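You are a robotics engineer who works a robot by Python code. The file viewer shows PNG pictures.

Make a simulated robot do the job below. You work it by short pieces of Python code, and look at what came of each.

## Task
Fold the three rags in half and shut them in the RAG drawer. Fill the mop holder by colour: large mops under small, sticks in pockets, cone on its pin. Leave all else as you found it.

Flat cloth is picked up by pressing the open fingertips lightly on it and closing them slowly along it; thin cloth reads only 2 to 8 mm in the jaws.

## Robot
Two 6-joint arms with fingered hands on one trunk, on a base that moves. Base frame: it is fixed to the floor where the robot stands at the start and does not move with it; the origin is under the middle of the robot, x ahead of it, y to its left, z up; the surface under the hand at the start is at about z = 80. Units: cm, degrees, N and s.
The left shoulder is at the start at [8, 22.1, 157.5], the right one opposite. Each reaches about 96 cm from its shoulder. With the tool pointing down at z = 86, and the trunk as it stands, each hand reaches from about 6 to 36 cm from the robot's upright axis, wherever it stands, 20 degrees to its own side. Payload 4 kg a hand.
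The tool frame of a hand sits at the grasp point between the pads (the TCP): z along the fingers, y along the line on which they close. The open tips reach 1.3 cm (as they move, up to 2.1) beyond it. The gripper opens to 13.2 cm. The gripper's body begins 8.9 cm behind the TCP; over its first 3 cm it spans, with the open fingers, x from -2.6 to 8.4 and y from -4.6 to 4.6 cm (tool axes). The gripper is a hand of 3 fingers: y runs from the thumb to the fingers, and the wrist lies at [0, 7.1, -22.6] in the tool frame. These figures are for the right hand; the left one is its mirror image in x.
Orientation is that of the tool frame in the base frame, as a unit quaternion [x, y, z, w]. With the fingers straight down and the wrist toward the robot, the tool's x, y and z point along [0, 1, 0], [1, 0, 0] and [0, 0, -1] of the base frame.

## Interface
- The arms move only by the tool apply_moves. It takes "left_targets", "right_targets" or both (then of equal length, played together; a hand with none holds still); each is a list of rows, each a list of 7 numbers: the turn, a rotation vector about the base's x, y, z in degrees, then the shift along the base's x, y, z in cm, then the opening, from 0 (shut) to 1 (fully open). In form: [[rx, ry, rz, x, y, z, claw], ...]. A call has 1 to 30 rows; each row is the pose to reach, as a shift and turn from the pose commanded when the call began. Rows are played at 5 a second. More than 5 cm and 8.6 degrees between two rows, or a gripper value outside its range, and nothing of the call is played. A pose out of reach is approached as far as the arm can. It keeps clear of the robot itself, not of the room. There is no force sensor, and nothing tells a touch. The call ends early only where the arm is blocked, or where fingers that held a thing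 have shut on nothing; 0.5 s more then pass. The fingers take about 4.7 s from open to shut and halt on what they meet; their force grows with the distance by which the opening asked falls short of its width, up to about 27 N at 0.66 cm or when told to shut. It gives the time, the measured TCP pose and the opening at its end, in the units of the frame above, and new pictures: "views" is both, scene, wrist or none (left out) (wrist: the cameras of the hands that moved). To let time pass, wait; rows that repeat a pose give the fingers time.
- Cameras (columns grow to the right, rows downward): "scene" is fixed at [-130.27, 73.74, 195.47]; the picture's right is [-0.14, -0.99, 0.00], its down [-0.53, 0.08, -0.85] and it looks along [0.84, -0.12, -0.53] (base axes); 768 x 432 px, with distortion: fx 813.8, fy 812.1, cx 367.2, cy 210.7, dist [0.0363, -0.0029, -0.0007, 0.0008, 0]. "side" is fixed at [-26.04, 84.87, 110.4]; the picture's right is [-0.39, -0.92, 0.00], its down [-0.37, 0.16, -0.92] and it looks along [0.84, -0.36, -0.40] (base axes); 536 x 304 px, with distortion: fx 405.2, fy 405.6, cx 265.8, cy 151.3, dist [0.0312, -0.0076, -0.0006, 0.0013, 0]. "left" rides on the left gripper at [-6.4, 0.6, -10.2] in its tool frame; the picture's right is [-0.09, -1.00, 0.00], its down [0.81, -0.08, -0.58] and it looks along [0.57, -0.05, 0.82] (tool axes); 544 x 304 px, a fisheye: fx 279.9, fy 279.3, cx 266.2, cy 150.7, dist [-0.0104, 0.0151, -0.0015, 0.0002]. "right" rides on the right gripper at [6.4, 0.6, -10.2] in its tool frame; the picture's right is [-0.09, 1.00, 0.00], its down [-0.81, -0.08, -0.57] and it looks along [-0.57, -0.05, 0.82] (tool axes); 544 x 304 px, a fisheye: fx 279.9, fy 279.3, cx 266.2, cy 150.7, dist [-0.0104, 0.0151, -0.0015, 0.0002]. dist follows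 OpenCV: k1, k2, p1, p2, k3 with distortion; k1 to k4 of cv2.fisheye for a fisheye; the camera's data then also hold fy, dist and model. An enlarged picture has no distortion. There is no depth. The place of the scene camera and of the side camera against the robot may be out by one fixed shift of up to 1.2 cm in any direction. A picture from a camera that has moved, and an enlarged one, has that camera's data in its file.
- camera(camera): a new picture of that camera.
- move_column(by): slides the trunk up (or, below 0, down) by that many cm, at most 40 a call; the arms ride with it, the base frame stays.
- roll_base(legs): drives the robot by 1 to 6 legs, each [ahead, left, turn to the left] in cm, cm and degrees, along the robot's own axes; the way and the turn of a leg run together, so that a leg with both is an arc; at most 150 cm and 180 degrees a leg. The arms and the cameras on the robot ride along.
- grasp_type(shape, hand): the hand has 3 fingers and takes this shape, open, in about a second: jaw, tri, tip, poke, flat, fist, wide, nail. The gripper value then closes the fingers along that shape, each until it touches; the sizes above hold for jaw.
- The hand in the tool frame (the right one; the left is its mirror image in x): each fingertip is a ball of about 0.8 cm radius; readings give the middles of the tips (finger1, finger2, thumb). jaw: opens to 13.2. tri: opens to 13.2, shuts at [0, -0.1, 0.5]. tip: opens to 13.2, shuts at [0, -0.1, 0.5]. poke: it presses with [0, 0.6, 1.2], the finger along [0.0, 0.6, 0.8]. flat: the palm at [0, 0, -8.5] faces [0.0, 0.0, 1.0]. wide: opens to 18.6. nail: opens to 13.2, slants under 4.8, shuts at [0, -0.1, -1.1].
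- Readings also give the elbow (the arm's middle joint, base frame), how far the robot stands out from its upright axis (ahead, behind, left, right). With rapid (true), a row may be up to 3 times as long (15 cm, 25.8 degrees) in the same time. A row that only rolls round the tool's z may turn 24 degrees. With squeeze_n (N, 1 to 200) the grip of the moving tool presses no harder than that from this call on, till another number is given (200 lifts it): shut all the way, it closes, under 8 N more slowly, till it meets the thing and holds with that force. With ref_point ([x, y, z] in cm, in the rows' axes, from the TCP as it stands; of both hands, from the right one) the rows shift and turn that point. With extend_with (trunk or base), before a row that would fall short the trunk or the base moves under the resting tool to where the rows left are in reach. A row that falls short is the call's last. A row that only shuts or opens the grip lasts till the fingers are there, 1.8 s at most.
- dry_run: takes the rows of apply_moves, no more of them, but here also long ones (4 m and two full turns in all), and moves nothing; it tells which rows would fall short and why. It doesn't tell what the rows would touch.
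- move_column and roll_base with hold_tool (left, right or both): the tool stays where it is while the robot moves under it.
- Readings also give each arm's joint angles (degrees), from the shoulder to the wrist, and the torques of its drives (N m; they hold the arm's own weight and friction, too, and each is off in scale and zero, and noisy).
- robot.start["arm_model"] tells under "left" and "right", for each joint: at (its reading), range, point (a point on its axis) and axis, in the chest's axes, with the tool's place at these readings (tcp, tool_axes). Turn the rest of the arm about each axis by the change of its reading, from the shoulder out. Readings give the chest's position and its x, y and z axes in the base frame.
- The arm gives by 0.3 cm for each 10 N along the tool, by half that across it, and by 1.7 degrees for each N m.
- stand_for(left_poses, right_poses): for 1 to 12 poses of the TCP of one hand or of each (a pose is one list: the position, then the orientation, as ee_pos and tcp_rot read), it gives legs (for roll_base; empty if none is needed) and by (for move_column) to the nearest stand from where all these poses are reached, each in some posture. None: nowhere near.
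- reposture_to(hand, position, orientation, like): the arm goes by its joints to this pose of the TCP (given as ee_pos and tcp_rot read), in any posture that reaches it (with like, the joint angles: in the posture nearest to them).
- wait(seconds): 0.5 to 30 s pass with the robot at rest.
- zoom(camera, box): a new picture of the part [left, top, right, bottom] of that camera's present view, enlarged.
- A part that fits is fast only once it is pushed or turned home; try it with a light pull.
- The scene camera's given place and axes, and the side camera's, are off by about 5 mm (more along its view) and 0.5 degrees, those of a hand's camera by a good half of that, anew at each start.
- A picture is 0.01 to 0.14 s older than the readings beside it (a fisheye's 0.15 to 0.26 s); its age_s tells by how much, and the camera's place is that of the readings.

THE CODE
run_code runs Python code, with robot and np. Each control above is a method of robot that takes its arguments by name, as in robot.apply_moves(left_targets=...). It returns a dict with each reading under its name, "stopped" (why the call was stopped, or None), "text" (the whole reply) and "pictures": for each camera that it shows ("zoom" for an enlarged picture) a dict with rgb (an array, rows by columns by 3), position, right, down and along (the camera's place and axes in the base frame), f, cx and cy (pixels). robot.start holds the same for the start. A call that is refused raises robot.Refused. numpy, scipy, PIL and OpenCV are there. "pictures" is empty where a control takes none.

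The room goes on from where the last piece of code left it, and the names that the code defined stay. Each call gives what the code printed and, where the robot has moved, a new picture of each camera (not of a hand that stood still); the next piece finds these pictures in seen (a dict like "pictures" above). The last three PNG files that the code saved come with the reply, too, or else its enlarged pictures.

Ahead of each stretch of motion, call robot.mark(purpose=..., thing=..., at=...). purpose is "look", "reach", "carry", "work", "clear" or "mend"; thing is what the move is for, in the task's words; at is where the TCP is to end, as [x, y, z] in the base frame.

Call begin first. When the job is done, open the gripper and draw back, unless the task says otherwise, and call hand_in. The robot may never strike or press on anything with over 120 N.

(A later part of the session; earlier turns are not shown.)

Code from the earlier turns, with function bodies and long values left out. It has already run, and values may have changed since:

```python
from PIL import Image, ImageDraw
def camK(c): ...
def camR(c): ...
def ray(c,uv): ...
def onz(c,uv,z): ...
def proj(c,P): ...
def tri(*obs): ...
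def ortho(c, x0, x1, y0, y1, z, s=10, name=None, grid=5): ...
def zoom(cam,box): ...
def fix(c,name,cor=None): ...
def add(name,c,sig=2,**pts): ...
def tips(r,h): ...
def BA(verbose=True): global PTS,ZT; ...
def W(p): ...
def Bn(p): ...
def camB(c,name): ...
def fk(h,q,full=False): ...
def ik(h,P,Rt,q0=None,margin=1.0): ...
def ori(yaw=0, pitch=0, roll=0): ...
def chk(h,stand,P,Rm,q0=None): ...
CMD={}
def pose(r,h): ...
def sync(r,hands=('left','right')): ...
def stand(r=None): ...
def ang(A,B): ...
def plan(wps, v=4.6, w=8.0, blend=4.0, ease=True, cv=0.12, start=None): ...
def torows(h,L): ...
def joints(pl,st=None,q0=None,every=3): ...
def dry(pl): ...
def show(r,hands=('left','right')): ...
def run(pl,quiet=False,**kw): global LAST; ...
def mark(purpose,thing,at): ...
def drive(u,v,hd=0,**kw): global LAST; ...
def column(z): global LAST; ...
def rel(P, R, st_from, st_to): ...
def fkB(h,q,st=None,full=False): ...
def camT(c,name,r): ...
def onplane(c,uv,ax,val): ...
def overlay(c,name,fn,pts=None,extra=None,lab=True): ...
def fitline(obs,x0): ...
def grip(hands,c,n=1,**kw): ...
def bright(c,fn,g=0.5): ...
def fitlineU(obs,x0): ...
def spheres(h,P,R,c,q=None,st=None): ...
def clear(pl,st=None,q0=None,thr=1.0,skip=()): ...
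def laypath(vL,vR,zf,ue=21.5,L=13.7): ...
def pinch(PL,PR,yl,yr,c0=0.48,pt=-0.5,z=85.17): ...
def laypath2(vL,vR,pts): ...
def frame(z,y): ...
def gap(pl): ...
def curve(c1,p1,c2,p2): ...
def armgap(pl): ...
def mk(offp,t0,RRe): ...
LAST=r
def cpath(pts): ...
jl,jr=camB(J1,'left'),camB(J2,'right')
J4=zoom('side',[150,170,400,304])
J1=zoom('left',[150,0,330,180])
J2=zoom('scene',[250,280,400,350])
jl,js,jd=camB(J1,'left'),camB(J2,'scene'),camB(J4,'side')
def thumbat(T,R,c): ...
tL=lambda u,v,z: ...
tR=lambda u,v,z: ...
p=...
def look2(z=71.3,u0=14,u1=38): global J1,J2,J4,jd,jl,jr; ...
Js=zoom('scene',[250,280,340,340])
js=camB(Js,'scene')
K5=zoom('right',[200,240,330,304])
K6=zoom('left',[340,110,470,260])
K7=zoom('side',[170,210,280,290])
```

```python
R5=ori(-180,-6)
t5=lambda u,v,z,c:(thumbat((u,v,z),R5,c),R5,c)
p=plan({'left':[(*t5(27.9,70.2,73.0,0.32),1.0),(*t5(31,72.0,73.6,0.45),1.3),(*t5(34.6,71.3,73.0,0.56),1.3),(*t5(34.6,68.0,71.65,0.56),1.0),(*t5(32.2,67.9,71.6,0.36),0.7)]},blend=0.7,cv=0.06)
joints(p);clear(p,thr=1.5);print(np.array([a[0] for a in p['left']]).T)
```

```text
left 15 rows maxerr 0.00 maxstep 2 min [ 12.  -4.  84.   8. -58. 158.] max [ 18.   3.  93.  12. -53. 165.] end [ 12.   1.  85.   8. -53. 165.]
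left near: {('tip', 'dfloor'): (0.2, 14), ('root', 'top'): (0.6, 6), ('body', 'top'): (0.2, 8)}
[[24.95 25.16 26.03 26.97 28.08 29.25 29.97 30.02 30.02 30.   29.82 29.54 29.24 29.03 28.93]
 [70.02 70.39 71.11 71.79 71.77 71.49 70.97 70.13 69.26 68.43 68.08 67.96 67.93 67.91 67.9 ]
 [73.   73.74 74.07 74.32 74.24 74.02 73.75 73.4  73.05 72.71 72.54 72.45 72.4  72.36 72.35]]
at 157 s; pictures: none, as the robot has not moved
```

```python
p=plan({'left':[(*t5(27.9,70.2,73.0,0.34),1.0),(*t5(31,72.0,73.6,0.52),1.3),(*t5(34.4,71.3,73.0,0.68),1.3),(*t5(34.4,68.0,71.65,0.68),1.0),(*t5(32.2,67.9,71.6,0.38),0.7)]},blend=0.7,cv=0.06)
clear(p,thr=1.5)
r=run(p)
look2()
print(Bn(tips(LAST,'left')))
```

```text
left near: {('tip', 'dfloor'): (0.2, 17), ('body', 'top'): (1.2, 11)}
left P [28.75 67.76 72.41] dP [-0.05 -0.14  0.05] dang 0.2 w 5.08 q [12.3, 0.4, 0.0, 86.2, 8.5, -53.4, 164.9] tq [1.0, 9.87, 0.67, 5.02, 0.15, 0.45, 0.02]
t 161.4 stand [-21.05  37.91 139.     0.1 ] stopped None
[[25.39 68.96 72.19]
 [25.39 66.49 72.21]
 [32.08 67.76 71.64]]
at 161 s; pictures: scene, left, side, a.png, b.png, c.png
```

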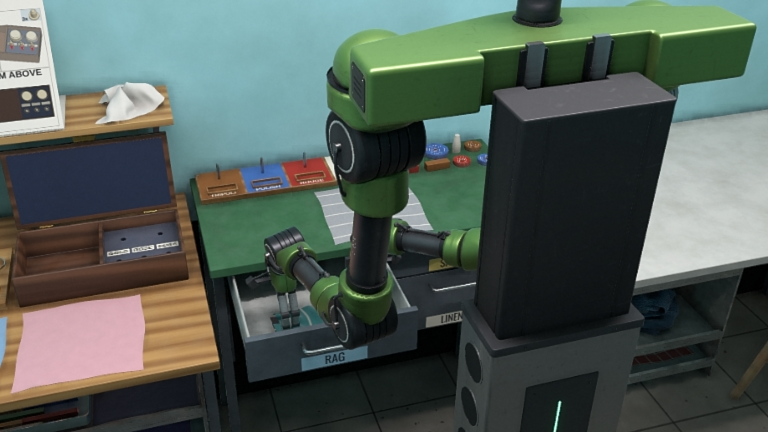

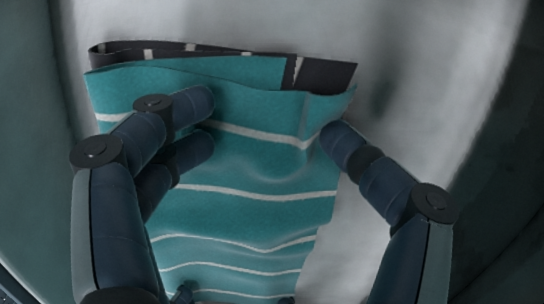

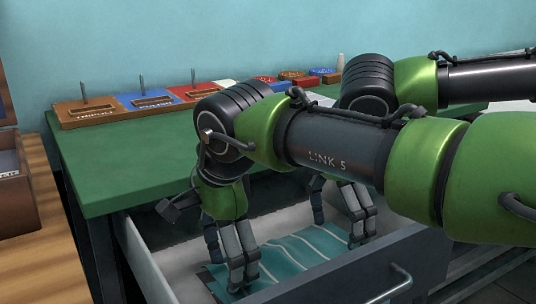

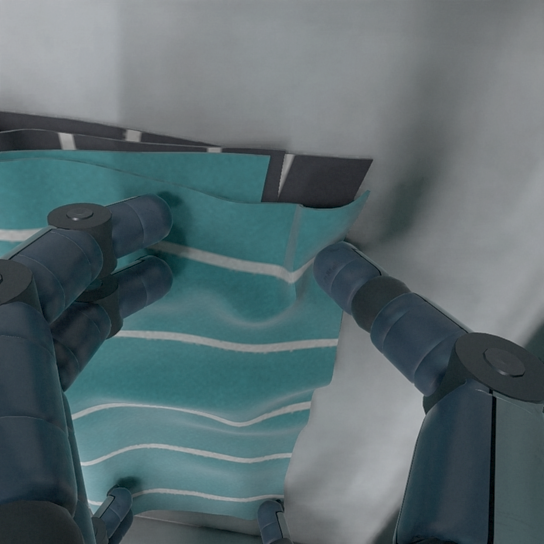

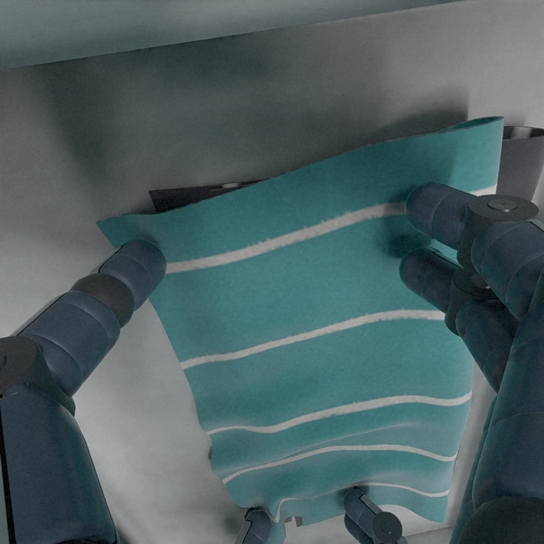

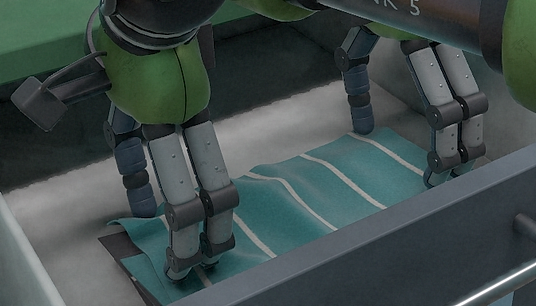

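```python
L=[]
for f in np.linspace(0,1,12)[1:]:
    c=0.38*(1-f);Rm=ori(-180,-6+7*f**2);T=np.array([32.2-1.2*f,68.0,71.6+0.35*f])
    L.append([T-Rm@np.array([0,-(13.2*c/2+.95-.4*f),.4]),Rm,c])
p={'left':L+[L[-1]]*2};clear(p,thr=1.5)
r=run(p);print(r['left_fingertips'])
look2()
```

```text
left near: {('tip', 'dfloor'): (0.2, 0), ('body', 'top'): (0.9, 4), ('root', 'top'): (1.4, 12)}
left P [30.4  67.85 72.39] dP [-0.04 -0.15  0.05] dang 0.3 w 1.08 q [12.6, -1.1, 0.0, 86.5, 11.0, -45.8, 162.8] tq [0.61, 9.46, 0.6, 5.2, 0.19, 0.6, 0.0]
t 164.0 stand [-21.05  37.91 139.01   0.1 ] stopped None
[[-1.18, 1.01, 0.28], [1.16, 0.81, 0.32], [-0.04, -0.53, -0.04]]
at 164 s; pictures: scene, left, side, a.png, b.png, c.png
```

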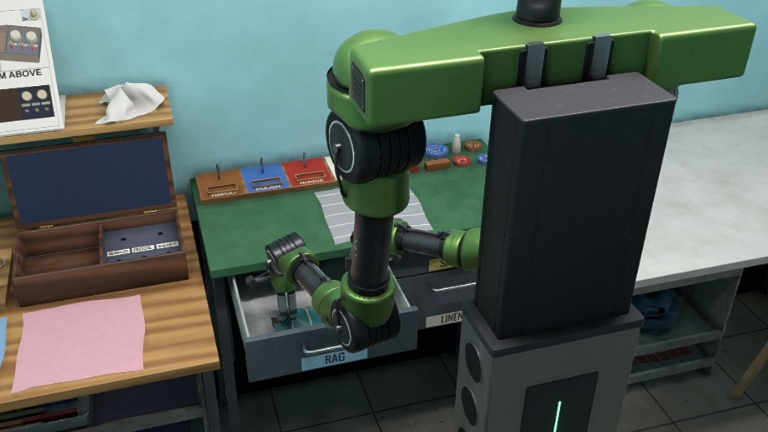

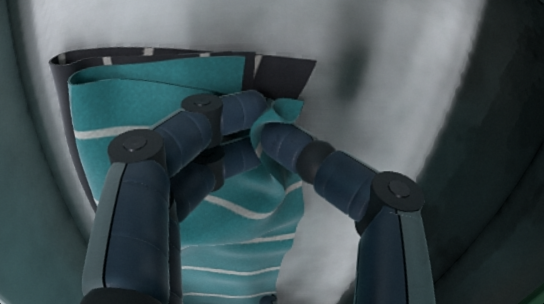

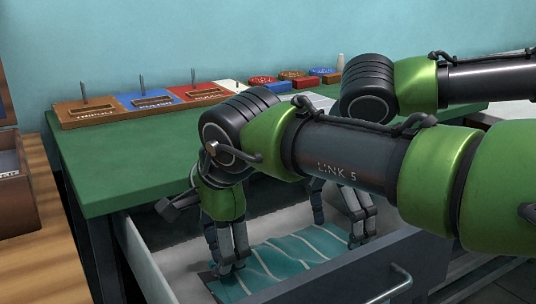

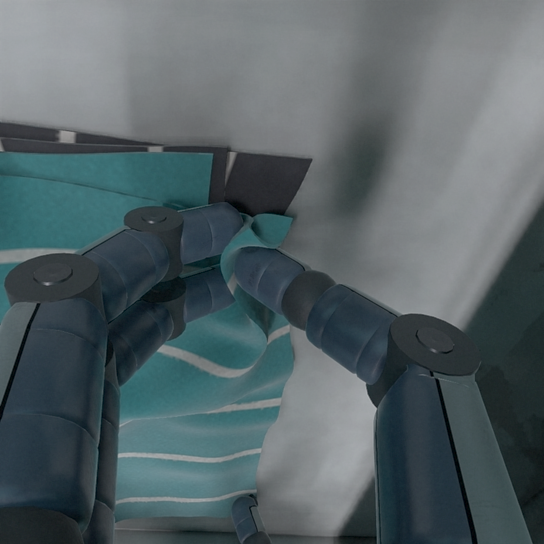

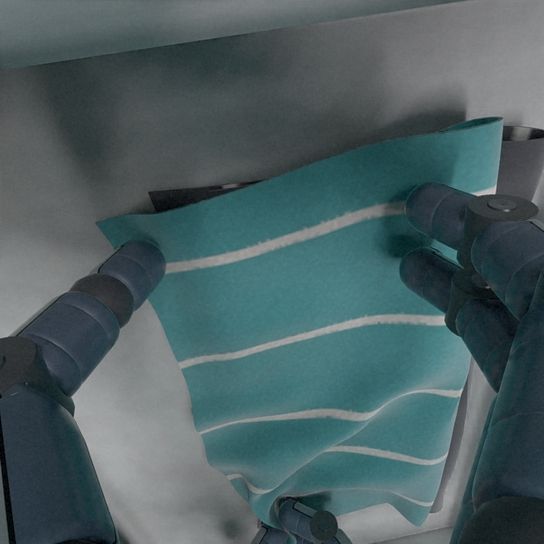

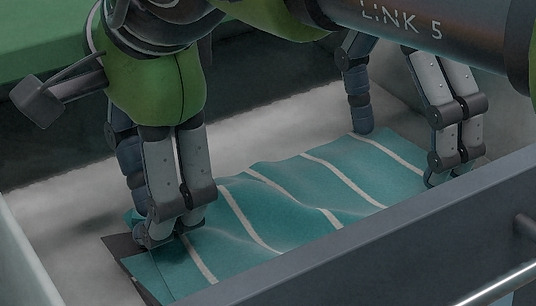

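```python
R6=ori(-180,-4)
p=plan({'left':[((30.2,68.2,73.4),None,0,0.7),((29.4,68.6,74.4),None,0,0.7),((28.4,69.0,75.2),R6,0,0.7),((24.8,69.4,75.6),ori(-180,-8),0,0.8)],
        'right':[(tR(32.4,48.4,72.0),None,None),(tR(33.3,48.6,71.9),None,None),(tR(33.3,48.6,71.27),None,None),(tR(31.4,48.6,71.3),None,None)]},blend=0,ease=False)
clear(p,thr=1.2)
r=run(p)
look2()
```

```text
left near: {('tip', 'dfloor'): (1.1, 0)}
right near: {('tip', 'dfloor'): (-0.1, 8), ('body', 'top'): (1.1, 3), ('cam', 'dR'): (1.0, 5)}
left P [24.68 69.12 75.63] dP [-0.12 -0.28  0.03] dang 0.4 w 1.08 q [15.6, -4.7, 0.0, 97.2, 9.2, -61.7, 162.6] tq [2.3, 9.2, 0.62, 5.66, -0.8, 0.43, -0.31]
right P [26.76 48.87 72.7 ] dP [0.14 0.1  0.24] dang 0.8 w 7.77 q [-43.0, 19.0, 0.0, 62.7, -25.3, -60.4, -126.7] tq [1.5, 11.08, -0.09, 4.57, -0.4, -0.7, -0.25]
t 166.6 stand [-21.05  37.91 139.     0.1 ] stopped None
at 167 s; pictures: scene, right, left, side, a.png, b.png, c.png
```

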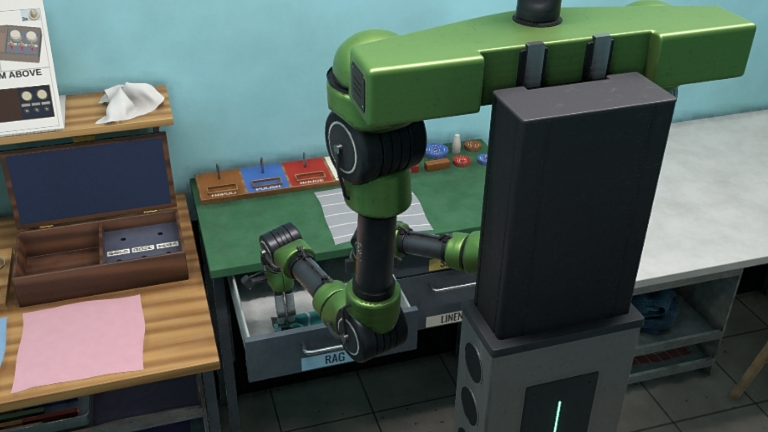

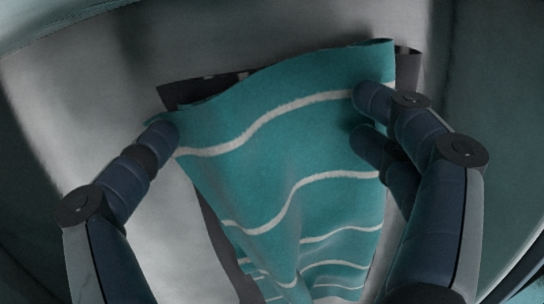

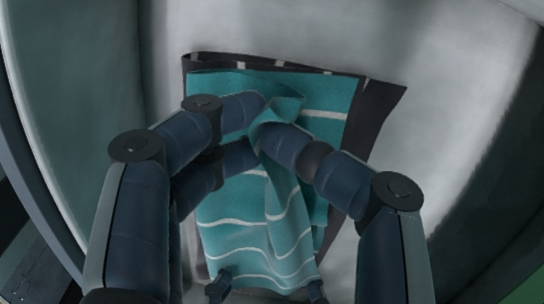

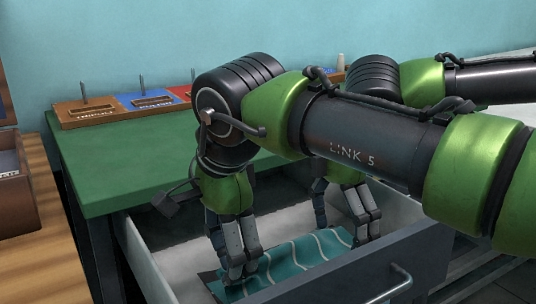

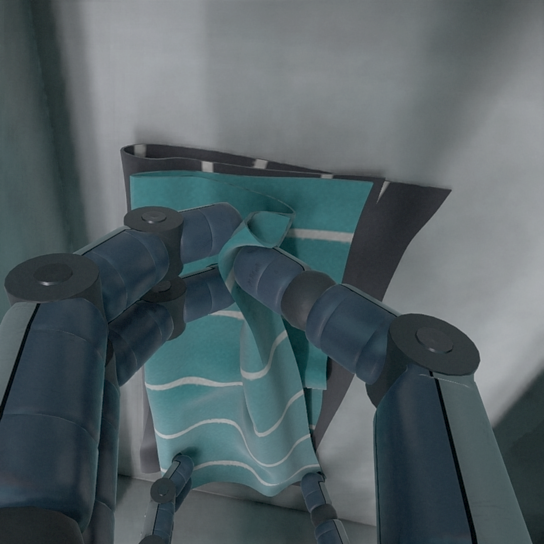

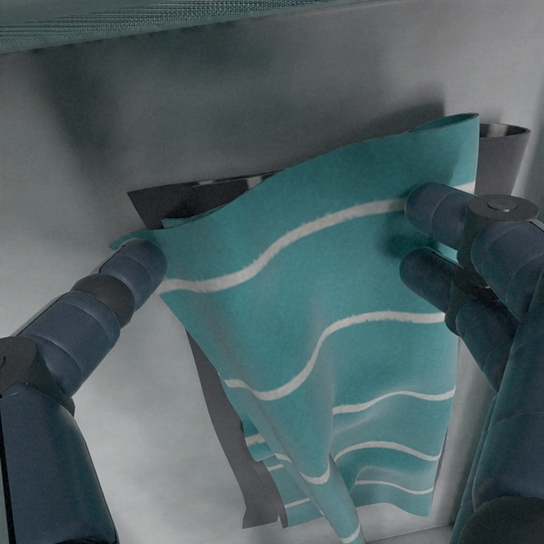

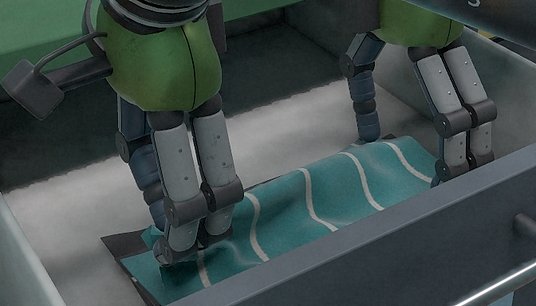

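```python
R7=ori(-180,4)
p=plan({'left':[((26.0,69.1,74.9),ori(-180,-2),0,0.8),((24.8,69.3,73.2),R7,0,0.7),((24.8,69.3,73.3),R7,0.36,0.7),((25.2,69.3,78),R7,0.4,1.5)],
        'right':[(tR(31.4,48.6,71.3),None,None),(tR(31.4,48.6,71.3),None,None),(tR(32.2,48.6,71.9),None,None),(tR(32.0,48.6,77),None,0.55)]},blend=0,cv=0.06)
clear(p,thr=1.2)
r=run(p)
look2()
```

```text
left near: {('tip', 'dfloor'): (1.2, 10)}
right near: {('tip', 'dfloor'): (-0.1, 0), ('cam', 'dR'): (1.1, 4), ('k2', 'top'): (0.8, 14)}
left P [25.18 69.11 78.02] dP [-0.02 -0.19  0.02] dang 0.3 w 5.15 q [17.5, -10.9, 0.0, 105.1, 15.0, -52.6, 158.0] tq [0.26, 7.15, 0.68, 5.44, 0.14, 0.44, 0.07]
right P [27.19 48.71 78.17] dP [-0.03 -0.06  0.01] dang 0.3 w 7.36 q [-42.4, 18.1, 0.0, 73.4, -23.0, -69.7, -131.7] tq [-0.43, 15.99, -0.03, 7.54, -0.21, 0.11, 0.0]
t 170.4 stand [-21.05  37.91 139.     0.1 ] stopped None
at 170 s; pictures: scene, right, left, side, a.png, b.png, c.png
```

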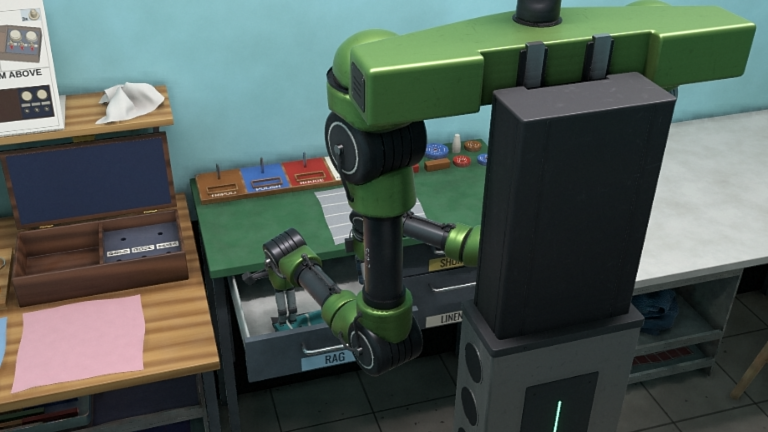

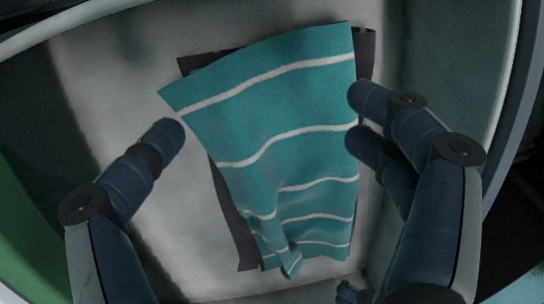

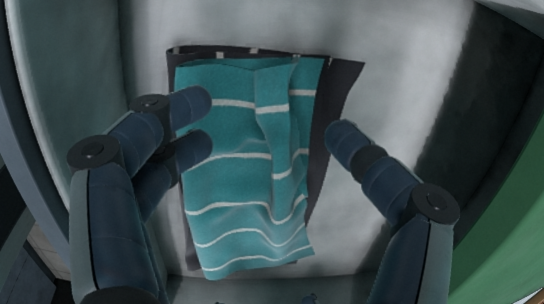

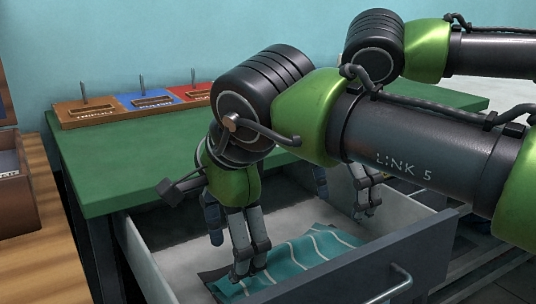

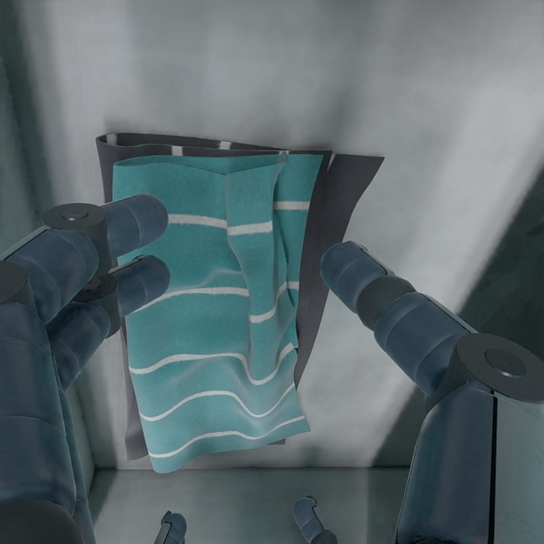

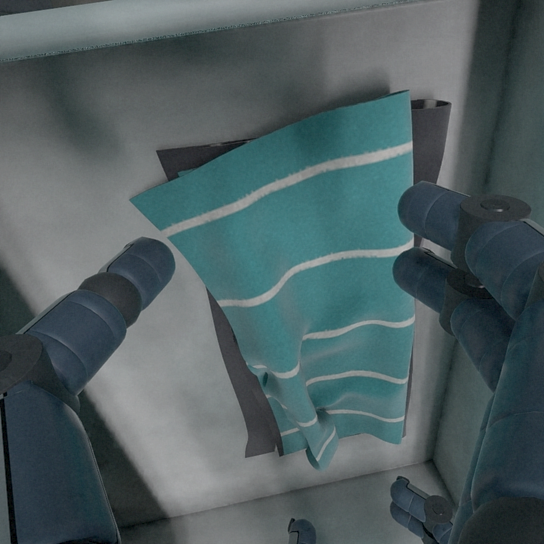

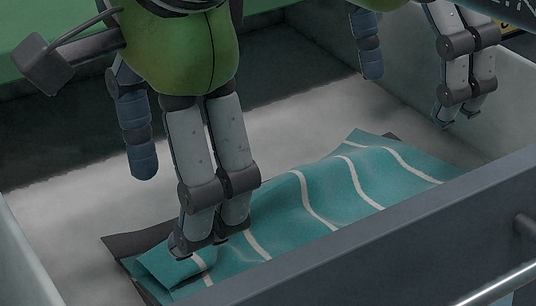

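```python
print('D',tri((jl,(287,153)),(jd,(136,260))),'A',onz(jl,(322,155),71.1),'C',onz(jr,(130,200),70.7),'B',onz(jr,(178,171),71.0))
print('ridge',tri((jl,(226,174)),(jd,(168,291))),tri((jl,(228,232)),(jd,(208,269))))
a=ortho(jl,14,36,58,74,71.3,22,None,grid=1);b=ortho(jr,14,36,43,58,71.3,22,None,grid=1)
Image.fromarray((255*(np.hstack([a,b])/255.)**.7).astype('u1')).save('a.png')
K6=zoom('left',[220,45,340,165]);bright(K6,'b.png',.6)
K5=zoom('right',[220,190,340,290]);bright(K5,'c.png',.6)
```

```text
D (array([27.17, 70.9 , 72.44]), [0.28, 0.28]) A [29.15 70.85 71.1 ] C [33.33 48.42 70.7 ] B [30.76 47.41 71.  ]
ridge (array([24.76, 69.72, 71.43]), [0.03, 0.03]) (array([25.08, 66.75, 71.44]), [0.03, 0.03])
at 170 s; pictures: a.png, b.png, c.png
```

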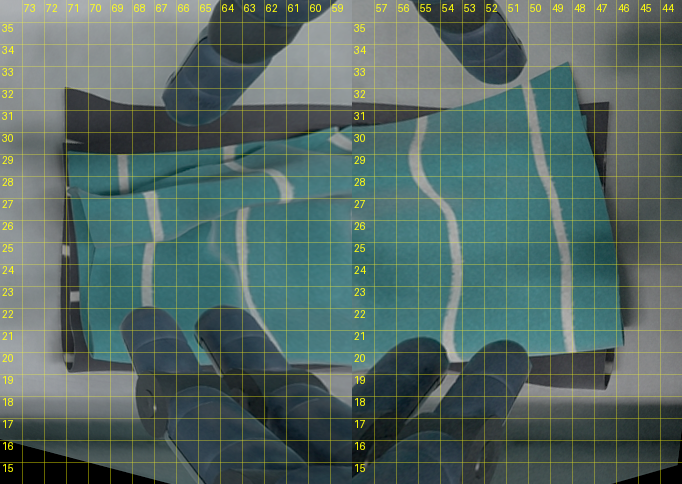

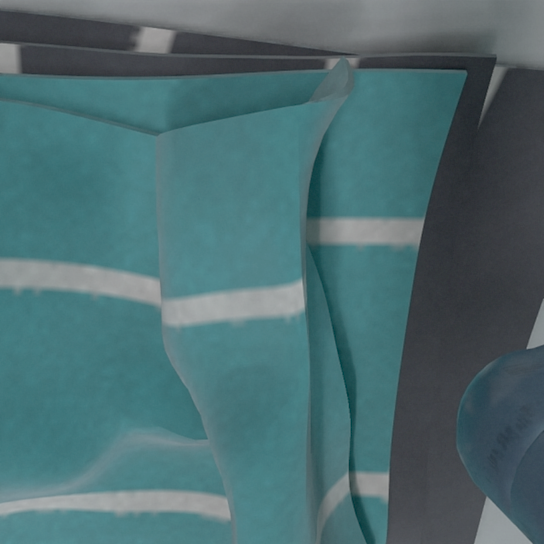

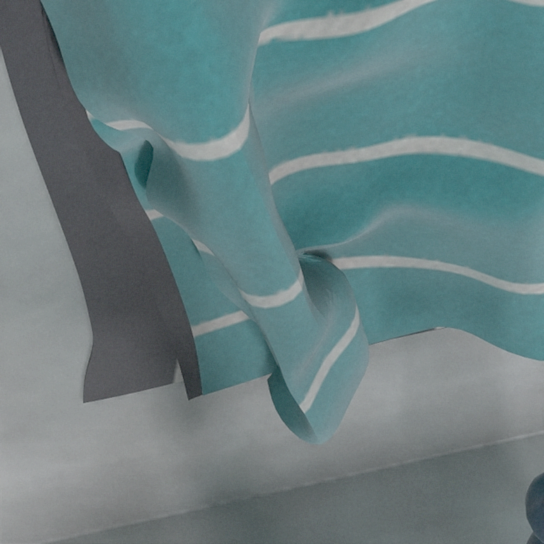

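```python
print('s5');curve(jr,[(170,232),(205,220),(240,205),(265,188),(310,170),(380,156)],jd,[(345,140),(365,146),(385,147),(400,158),(425,178),(445,183)])
print('s4');curve(jr,[(225,303),(250,302),(272,294),(285,278),(310,263),(370,252)],jd,[(330,156),(345,157),(352,170),(360,192),(385,208)])
print('s3');curve(jr,[(262,370),(285,374),(298,368),(310,336),(350,326)],jd,[(280,176),(298,173),(303,185),(305,205),(335,230)])
print('s1');curve(jl,[(272,226),(250,230),(228,232),(215,221),(180,219)],jr,[(305,447),(316,460),(325,450),(335,432),(328,412),(360,412),(400,421)])
```

```text
s5
(170, 232) [31.98 50.23 70.97] 0.01 [348. 141.]
(205, 220) [30.13 49.77 71.38] 0.01 [368. 146.]
(240, 205) [28.35 49.18 71.83] 0.01 [389. 150.]
(265, 188) [27.06 48.75 71.38] 0.01 [405. 162.]
(310, 170) [24.82 48.39 71.09] 0.0 [429. 179.]
(380, 156) [22.35 48.4  72.22] 0.67 [445. 183.]
s4
(225, 303) [29.91 53.87 72.36] 0.29 [330. 156.]
(250, 302) [28.85 54.02 72.8 ] 0.01 [334. 156.]
(272, 294) [27.67 53.71 72.91] 0.01 [348. 162.]
(285, 278) [26.82 53.62 71.85] 0.0 [356. 180.]
(310, 263) [25.3  53.45 71.13] 0.0 [371. 199.]
(370, 252) [22.68 53.54 71.86] 0.71 [385. 208.]
s3
(262, 370) [28.96 58.78 72.99] 0.11 [280. 176.]
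(285, 374) [27.79 58.78 73.74] 0.01 [288. 175.]
(298, 368) [27.01 58.4  73.84] 0.0 [300. 178.]
(310, 336) [25.86 58.17 71.75] 0.0 [312. 211.]
(350, 326) [23.4  58.05 71.76] 0.04 [335. 230.]
s1
(272, 226) [26.84 68.3  73.54] 0.0 [314. 458.]
(250, 230) [25.92 67.9  73.26] 0.0 [326. 449.]
(228, 232) [25.   67.32 72.45] 0.0 [335. 431.]
(215, 221) [24.41 67.15 71.02] 0.01 [337. 412.]
(180, 219) [22.65 67.32 71.38] 0.02 [362. 412.]
at 170 s; pictures: none, as the robot has not moved
```

```python
RL0=ori(-180,0)
LLp=[(np.array([26.2,68.3,75.5]),RL0,0.36),(np.array([26.2,68.3,73.2]),RL0,0.36),(np.array([26.2,68.3,72.55]),RL0,0.36),(np.array([26.2,68.3,72.55]),RL0,0.36)]
p=plan({'left':[(*LLp[0],2),(*LLp[1],1.5),(*LLp[2],0.5),(*LLp[3],0.6)],
        'right':[(tR(32.3,49.2,74.5),None,0.6),(tR(32.8,49.1,72.2),None,0.6),(tR(32.8,49.1,71.27),None,0.6),(tR(31.4,49.3,71.3),None,0.6)]},blend=0.3,ease=False)
L=[];LL=[]
for f in np.linspace(0,1,17)[1:]:
    c=0.6*(1-f);pt=-9+8*f**2;Rm=ori(178,pt);T=np.array([31.4-0.5*f,49.3+0.3*f,71.3+0.55*f**2])
    L.append([T-Rm@np.array([0,-(13.2*c/2+.95-.4*f),.4]),Rm,c]);LL.append([LLp[3][0],RL0,0.36*(1-f)])
p['right']+=L+[L[-1]]*2;p['left']+=LL+[LL[-1]]*2
print(np.array([a[0]+a[1]@np.array([0,13.2*a[2]/2+.75,.5]) for a in L]).T[[0,2]])
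clear(p,thr=1.2);print(min(armgap(p)),len(p['left']))
```

```text
[[22.37 22.85 23.33 23.81 24.29 24.76 25.24 25.72 26.2  26.68 27.17 27.65 28.14 28.62 29.11 29.6 ]
 [72.62 72.53 72.44 72.35 72.26 72.17 72.08 72.   71.93 71.87 71.81 71.77 71.75 71.74 71.75 71.77]]
left near: {('tip', 'dfloor'): (0.7, 25)}
right near: {('k2', 'top'): (0.9, 0), ('tip', 'dfloor'): (-0.1, 8), ('cam', 'dR'): (0.9, 20), ('body', 'top'): (0.8, 23)}
6.3 26
at 170 s; pictures: none, as the robot has not moved
```

```python
p['right']=p['right'][:-18];L=[]
for f in np.linspace(0,1,17)[1:]:
    c=0.6*(1-f);pt=-9+3*f;Rm=ori(178,pt);T=np.array([31.4-1.5*f**3,49.3+0.4*f,71.3+0.7*f**3])
    L.append([T-Rm@np.array([0,-(13.2*c/2+.95-.4*f),.4]),Rm,c])
p['right']+=L+[L[-1]]*2
print(np.array([a[0]+a[1]@np.array([0,13.2*a[2]/2+.75,.5]) for a in L]).T[[0,2]])
clear(p,thr=1.2)
mark('mend','teal rag',(26.2,68.3,72.55))
r=run(p);print(r['left_fingertips'],r['right_fingertips'])
look2()
```

```text
[[22.4  22.9  23.41 23.9  24.39 24.87 25.34 25.79 26.22 26.64 27.03 27.4  27.74 28.06 28.34 28.6 ]
 [72.59 72.49 72.39 72.29 72.21 72.13 72.06 72.   71.95 71.92 71.9  71.89 71.9  71.93 71.97 72.04]]
left near: {('tip', 'dfloor'): (0.7, 25)}
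right near: {('k2', 'top'): (0.9, 0), ('tip', 'dfloor'): (-0.1, 11), ('cam', 'dR'): (0.9, 17), ('body', 'top'): (0.8, 22)}
left P [26.17 68.12 72.56] dP [-0.03 -0.18  0.01] dang 0.2 w 0.97 q [14.6, -6.9, 0.0, 93.0, 12.4, -47.8, 160.4] tq [1.0, 7.79, 1.0, 5.53, 0.02, 0.48, 0.05]
right P [29.35 49.7  72.43] dP [-0.04 -0.02 -0.03] dang 0.3 w 0.92 q [-42.3, 23.0, 0.0, 56.0, -27.9, -56.7, -124.7] tq [0.05, 17.09, -0.04, 7.37, -0.29, 0.14, -0.02]
t 175.8 stand [-21.05  37.91 139.     0.1 ] stopped None
[[-1.28, 0.77, 0.31], [1.18, 0.62, 0.26], [-0.02, -0.65, -0.02]] [[1.16, 0.82, 0.31], [-1.18, 0.93, 0.32], [-0.13, -0.38, -0.09]]
at 176 s; pictures: scene, right, left, side, a.png, b.png, c.png
```

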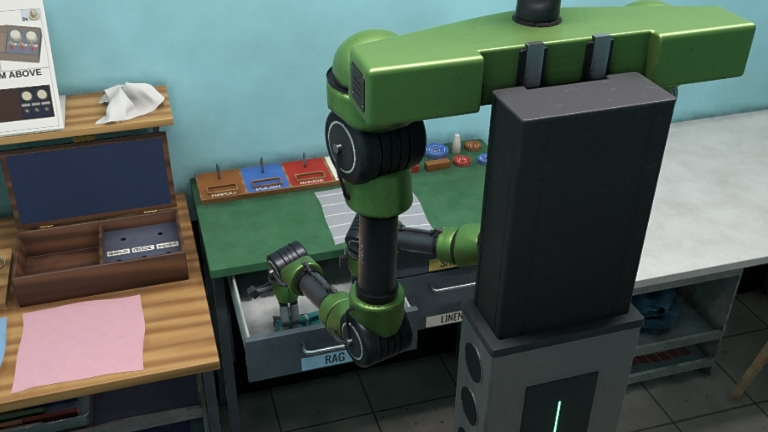

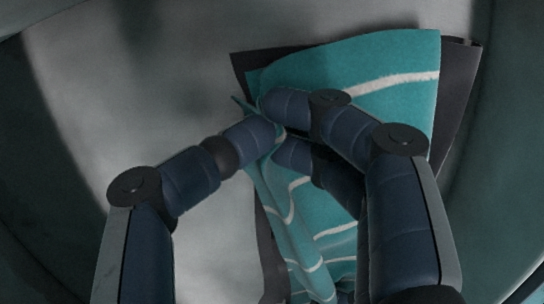

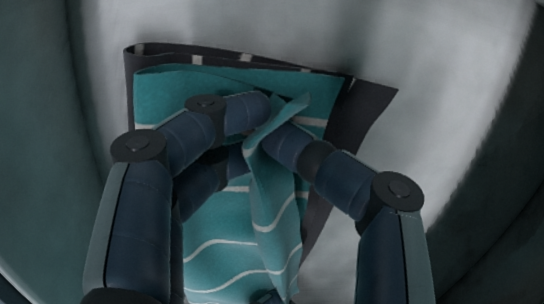

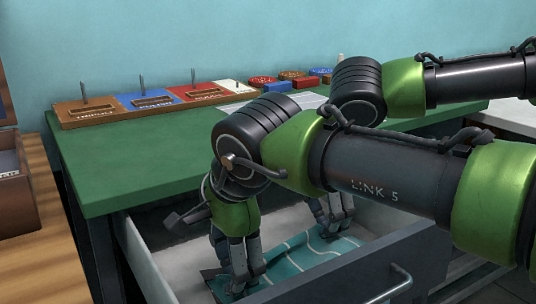

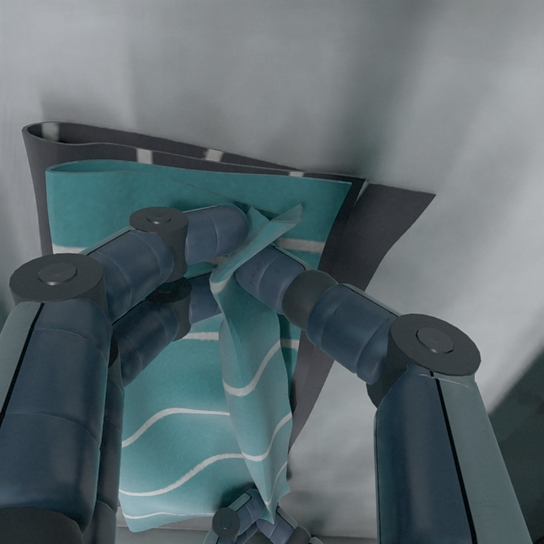

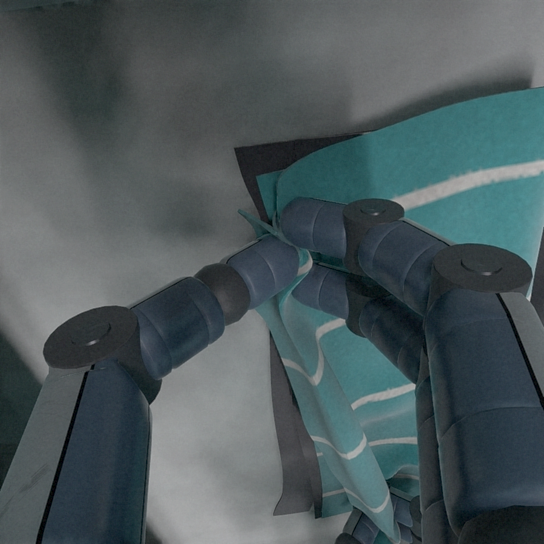

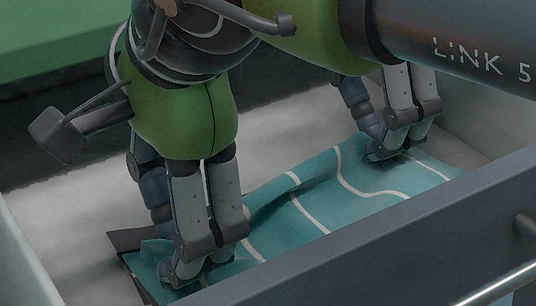

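```python
p=plan({'left':[((24.5,68.3,76),ori(-180,0),0,1.2),((20.5,68.4,81.5),ori(-180,0),0,1.5)],
        'right':[((26.5,49.9,76),ori(178,-3),0,1.2),((21.0,50.0,81.5),ori(178,0),0,1.5)]},blend=2)
clear(p,thr=1.2)
r=run(p);print(r['left_fingertips'],r['right_fingertips'])
look2()
```

```text
left near: {('tip', 'dfloor'): (1.1, 0)}
right near: {('tip', 'dfloor'): (1.0, 0)}
left P [20.44 68.2  81.54] dP [-0.06 -0.2   0.04] dang 0.3 w 0.97 q [17.7, -15.9, 0.0, 116.1, 12.6, -62.0, 160.3] tq [0.52, 4.35, 0.89, 5.52, 0.1, 0.42, 0.07]
right P [20.96 49.92 81.52] dP [-0.04 -0.08  0.02] dang 0.3 w 0.85 q [-52.1, 8.8, 0.0, 90.2, -32.5, -75.5, -124.1] tq [-0.61, 12.67, -0.16, 7.73, -0.31, 0.16, -0.04]
t 178.5 stand [-21.05  37.91 139.     0.1 ] stopped None
[[-1.28, 0.77, 0.31], [1.18, 0.62, 0.26], [-0.02, -0.65, -0.02]] [[1.16, 0.82, 0.31], [-1.21, 0.78, 0.29], [-0.13, -0.38, -0.09]]
at 179 s; pictures: scene, right, left, side, a.png, b.png, c.png
```

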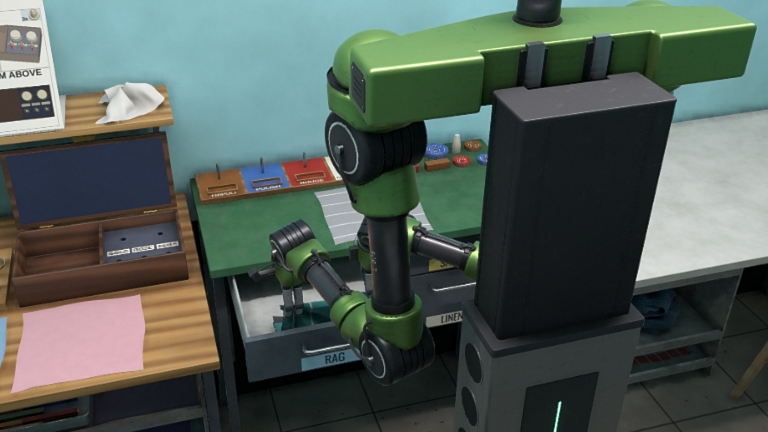

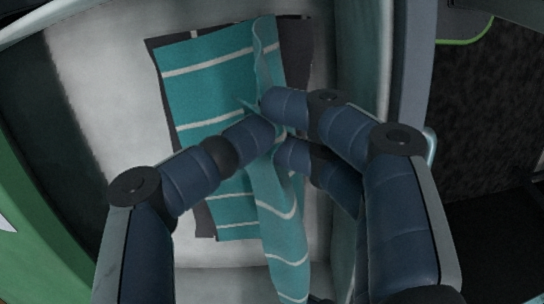

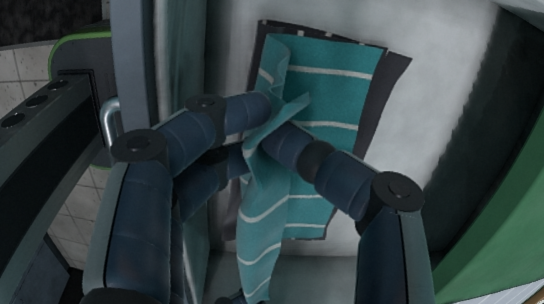

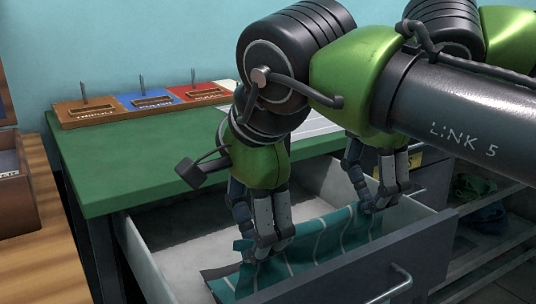

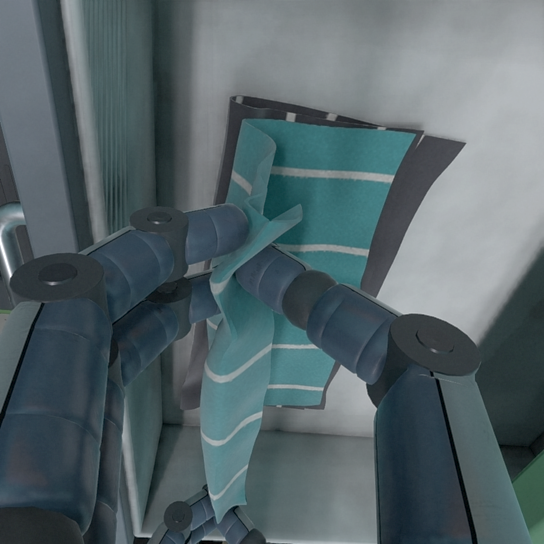

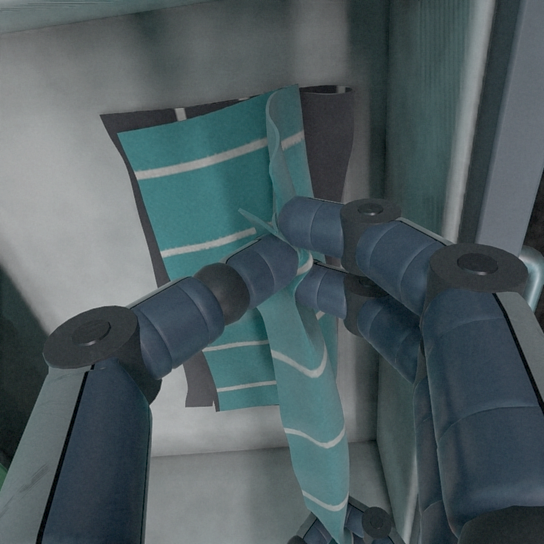

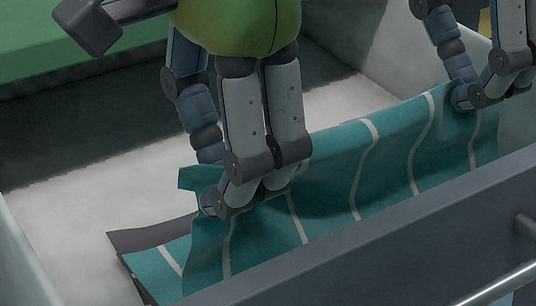

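```python
p=plan({'left':[((18.0,68.4,79.6),ori(-180,-22),0,1.2),((18.3,68.4,77.8),ori(-180,-22),0,0.8),((21.2,68.4,75.3),ori(-180,-6),0,0.9),((23.2,68.4,74.0),ori(-180,12),0,0.8)],
        'right':[((18.5,50.0,79.2),ori(178,-16),0,1.2),((19.0,50.0,77.5),ori(178,-16),0,0.8),((22.0,50.0,75.2),ori(178,-3),0,0.9),((24.3,50.0,74.0),ori(178,14),0,0.8)]},blend=1,w=6)
joints(p);clear(p,thr=1.5)
```

```text
left 15 rows maxerr 0.00 maxstep 7 min [ 14. -17. 101.   4. -81. 147.] max [ 19.  -6. 115.  26. -36. 166.] end [ 19. -17. 101.  26. -36. 147.]
right 15 rows maxerr 0.00 maxstep 6 min [ -54.    8.   74.  -52.  -80. -129.] max [ -48.   13.   90.  -19.  -58. -105.] end [ -54.    8.   74.  -52.  -58. -105.]
left near: {('k1', 'dfront'): (0.6, 4), ('tip', 'dfront'): (1.5, 4), ('k2', 'dfront'): (1.4, 8)}
right near: {('k1', 'dfront'): (0.7, 4), ('k2', 'dfront'): (1.4, 7)}
at 179 s; pictures: none, as the robot has not moved
```

```python
mark('mend','teal rag',(23.2,68.4,74))
r=run(p)
look2()
```

```text
left P [23.15 68.21 74.04] dP [-0.05 -0.19  0.04] dang 0.2 w 0.94 q [19.1, -17.4, 0.0, 101.4, 25.7, -36.4, 146.9] tq [1.19, 3.69, 0.89, 5.29, 0.23, 0.66, -0.02]
right P [24.25 49.86 74.01] dP [-0.05 -0.14  0.01] dang 0.2 w 0.85 q [-54.1, 8.4, 0.0, 74.1, -51.8, -58.0, -105.0] tq [-0.46, 12.2, -0.21, 7.48, -0.66, 0.19, 0.0]
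t 182.0 stand [-21.05  37.91 139.     0.1 ] stopped None
at 182 s; pictures: scene, right, left, side, a.png, b.png, c.png
```

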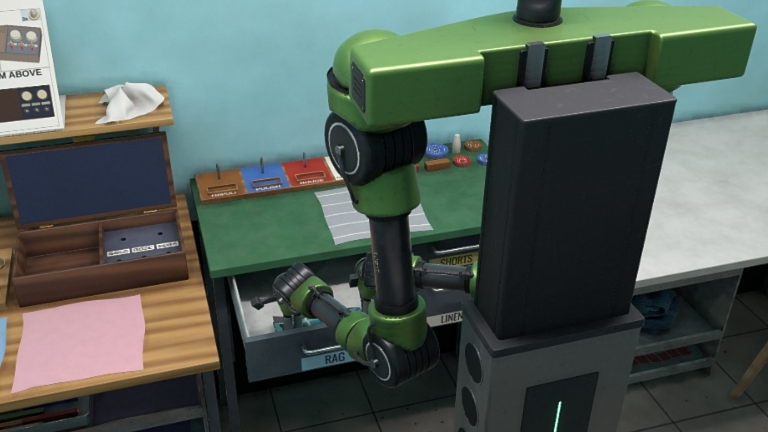

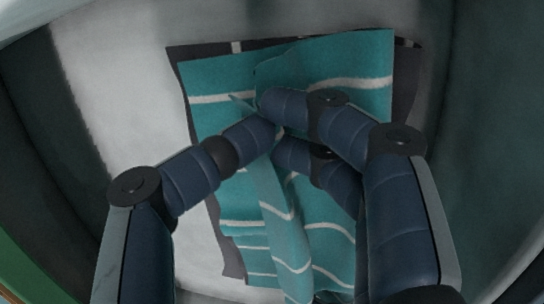

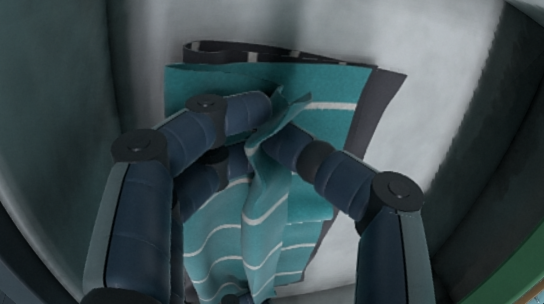

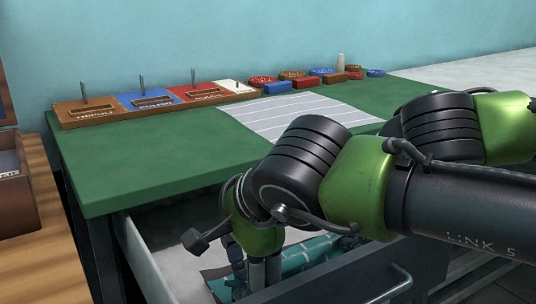

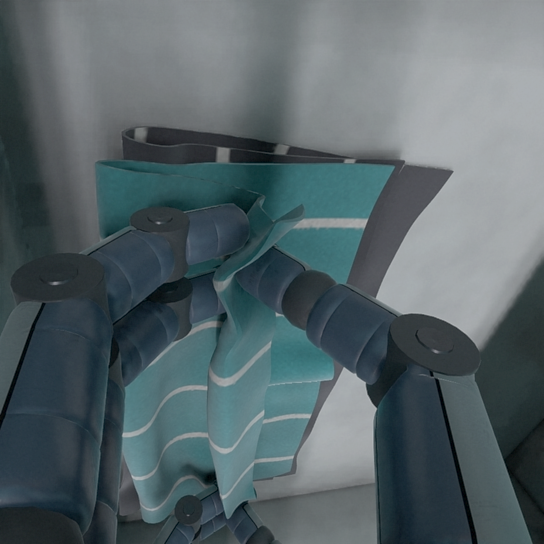

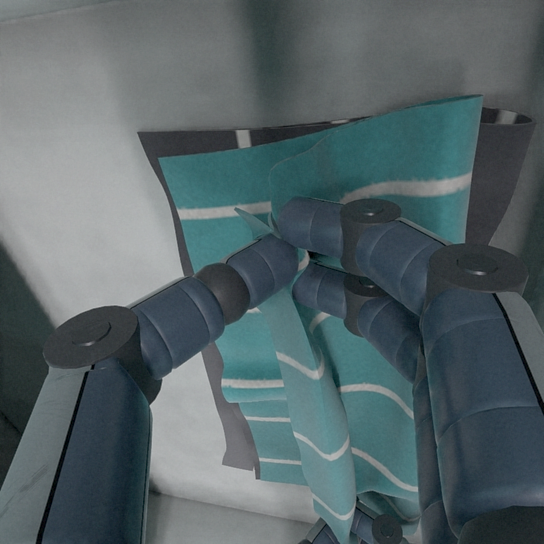

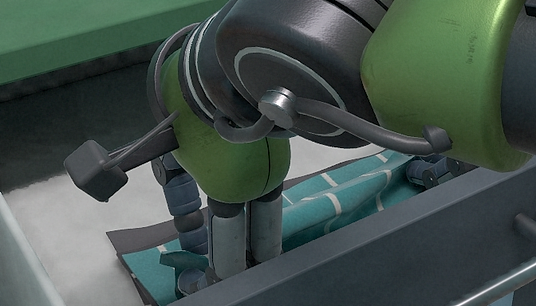

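```python
fL=tri((jl,(96,163)),(jr,(418,530)));fR=tri((jr,(482,96)),(jl,(148,522)))
print('foldL',onz(jl,(96,163),71.5),fL,'A',onz(jl,(394,165),71.1))
print('foldR',onz(jr,(482,96),72.0),fR,'B',onz(jr,(159,158),71.0))
```

```text
foldL [18.65 70.53 71.5 ] (array([18.66, 70.78, 72.27]), [0.09, 0.09]) A [29.59 70.63 71.1 ]
foldR [18.96 45.91 72.  ] (array([19.01, 45.89, 72.1 ]), [0.03, 0.03]) B [29.58 47.33 71.  ]
at 182 s; pictures: none, as the robot has not moved
```

```python
p=plan({'left':[((23.9,68.6,74.3),None,0.03,0.5),((25.4,68.6,74.4),None,0.34,0.5),((26.4,68.6,79),None,0.36,1.5)],
        'right':[((25.0,49.8,74.3),None,0.03,0.5),((26.5,49.8,74.4),None,0.34,0.5),((27.3,49.8,79),None,0.36,1.5)]},blend=0.5,cv=0.06)
clear(p,thr=1.5)
mark('clear','teal rag',(26.4,68.6,79))
r=run(p)
look2()
```

```text
left near: {}
right near: {}
left P [26.35 68.45 79.  ] dP [-0.05 -0.15 -0.  ] dang 0.2 w 4.76 q [17.5, -13.8, 0.0, 106.8, 19.9, -44.1, 154.6] tq [0.75, 6.09, 0.72, 5.8, 0.28, 0.54, -0.02]
right P [27.28 49.73 79.01] dP [-0.02 -0.07  0.01] dang 0.3 w 4.6 q [-50.9, 9.8, 0.0, 80.9, -47.1, -60.7, -114.5] tq [0.12, 12.92, -0.01, 7.79, -0.43, 0.17, -0.05]
t 184.9 stand [-21.05  37.91 139.     0.1 ] stopped None
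at 185 s; pictures: scene, right, left, side, a.png, b.png, c.png
```

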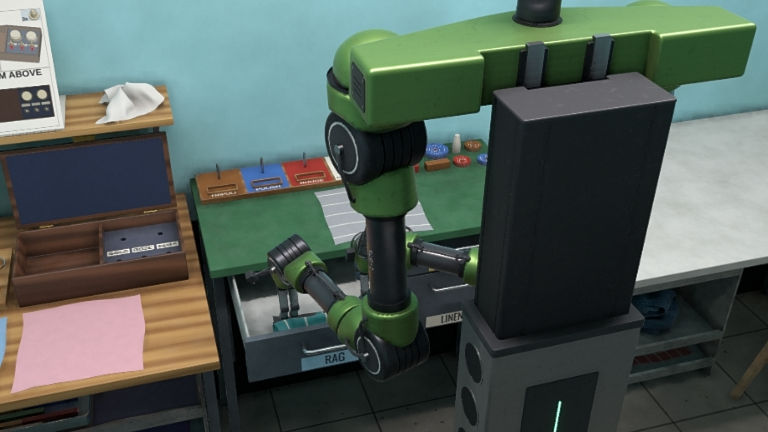

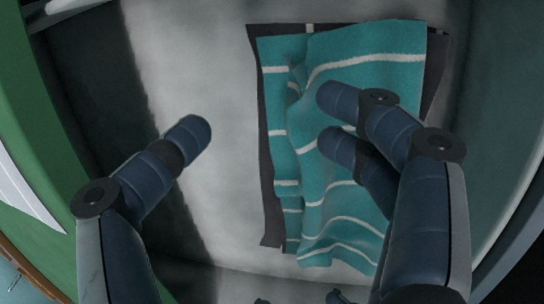

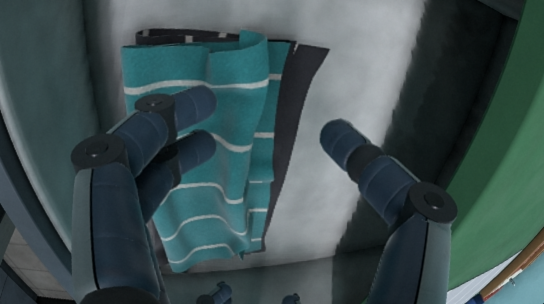

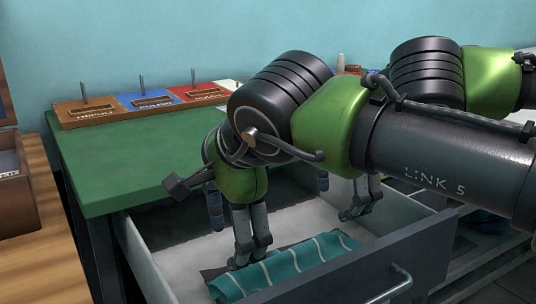

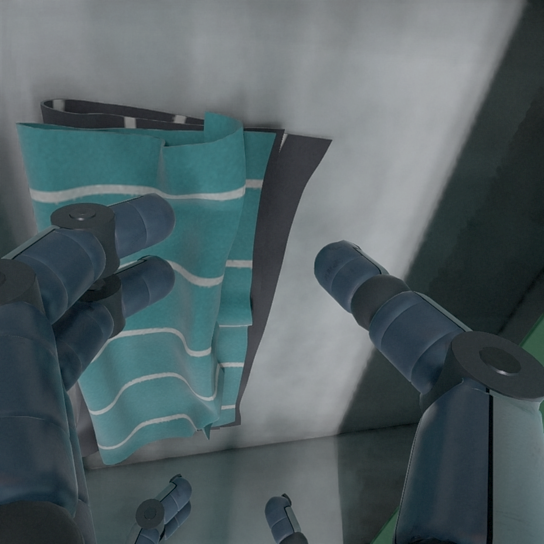

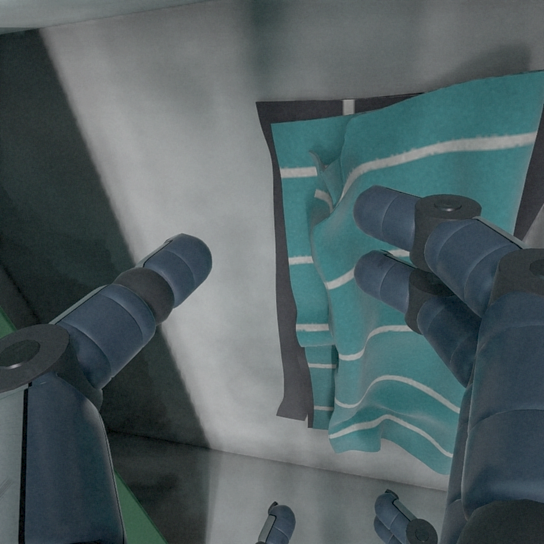

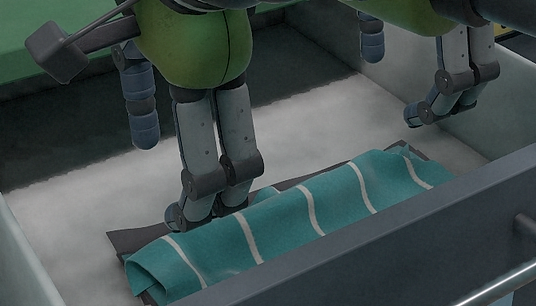

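```python
import inspect
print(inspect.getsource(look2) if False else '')
print({h:(np.round(CMD[h][0],2),CMD[h][2]) for h in CMD})
look2()
```

```text
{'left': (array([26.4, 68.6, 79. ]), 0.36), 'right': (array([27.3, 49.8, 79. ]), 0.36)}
at 185 s; pictures: a.png, b.png, c.png
```

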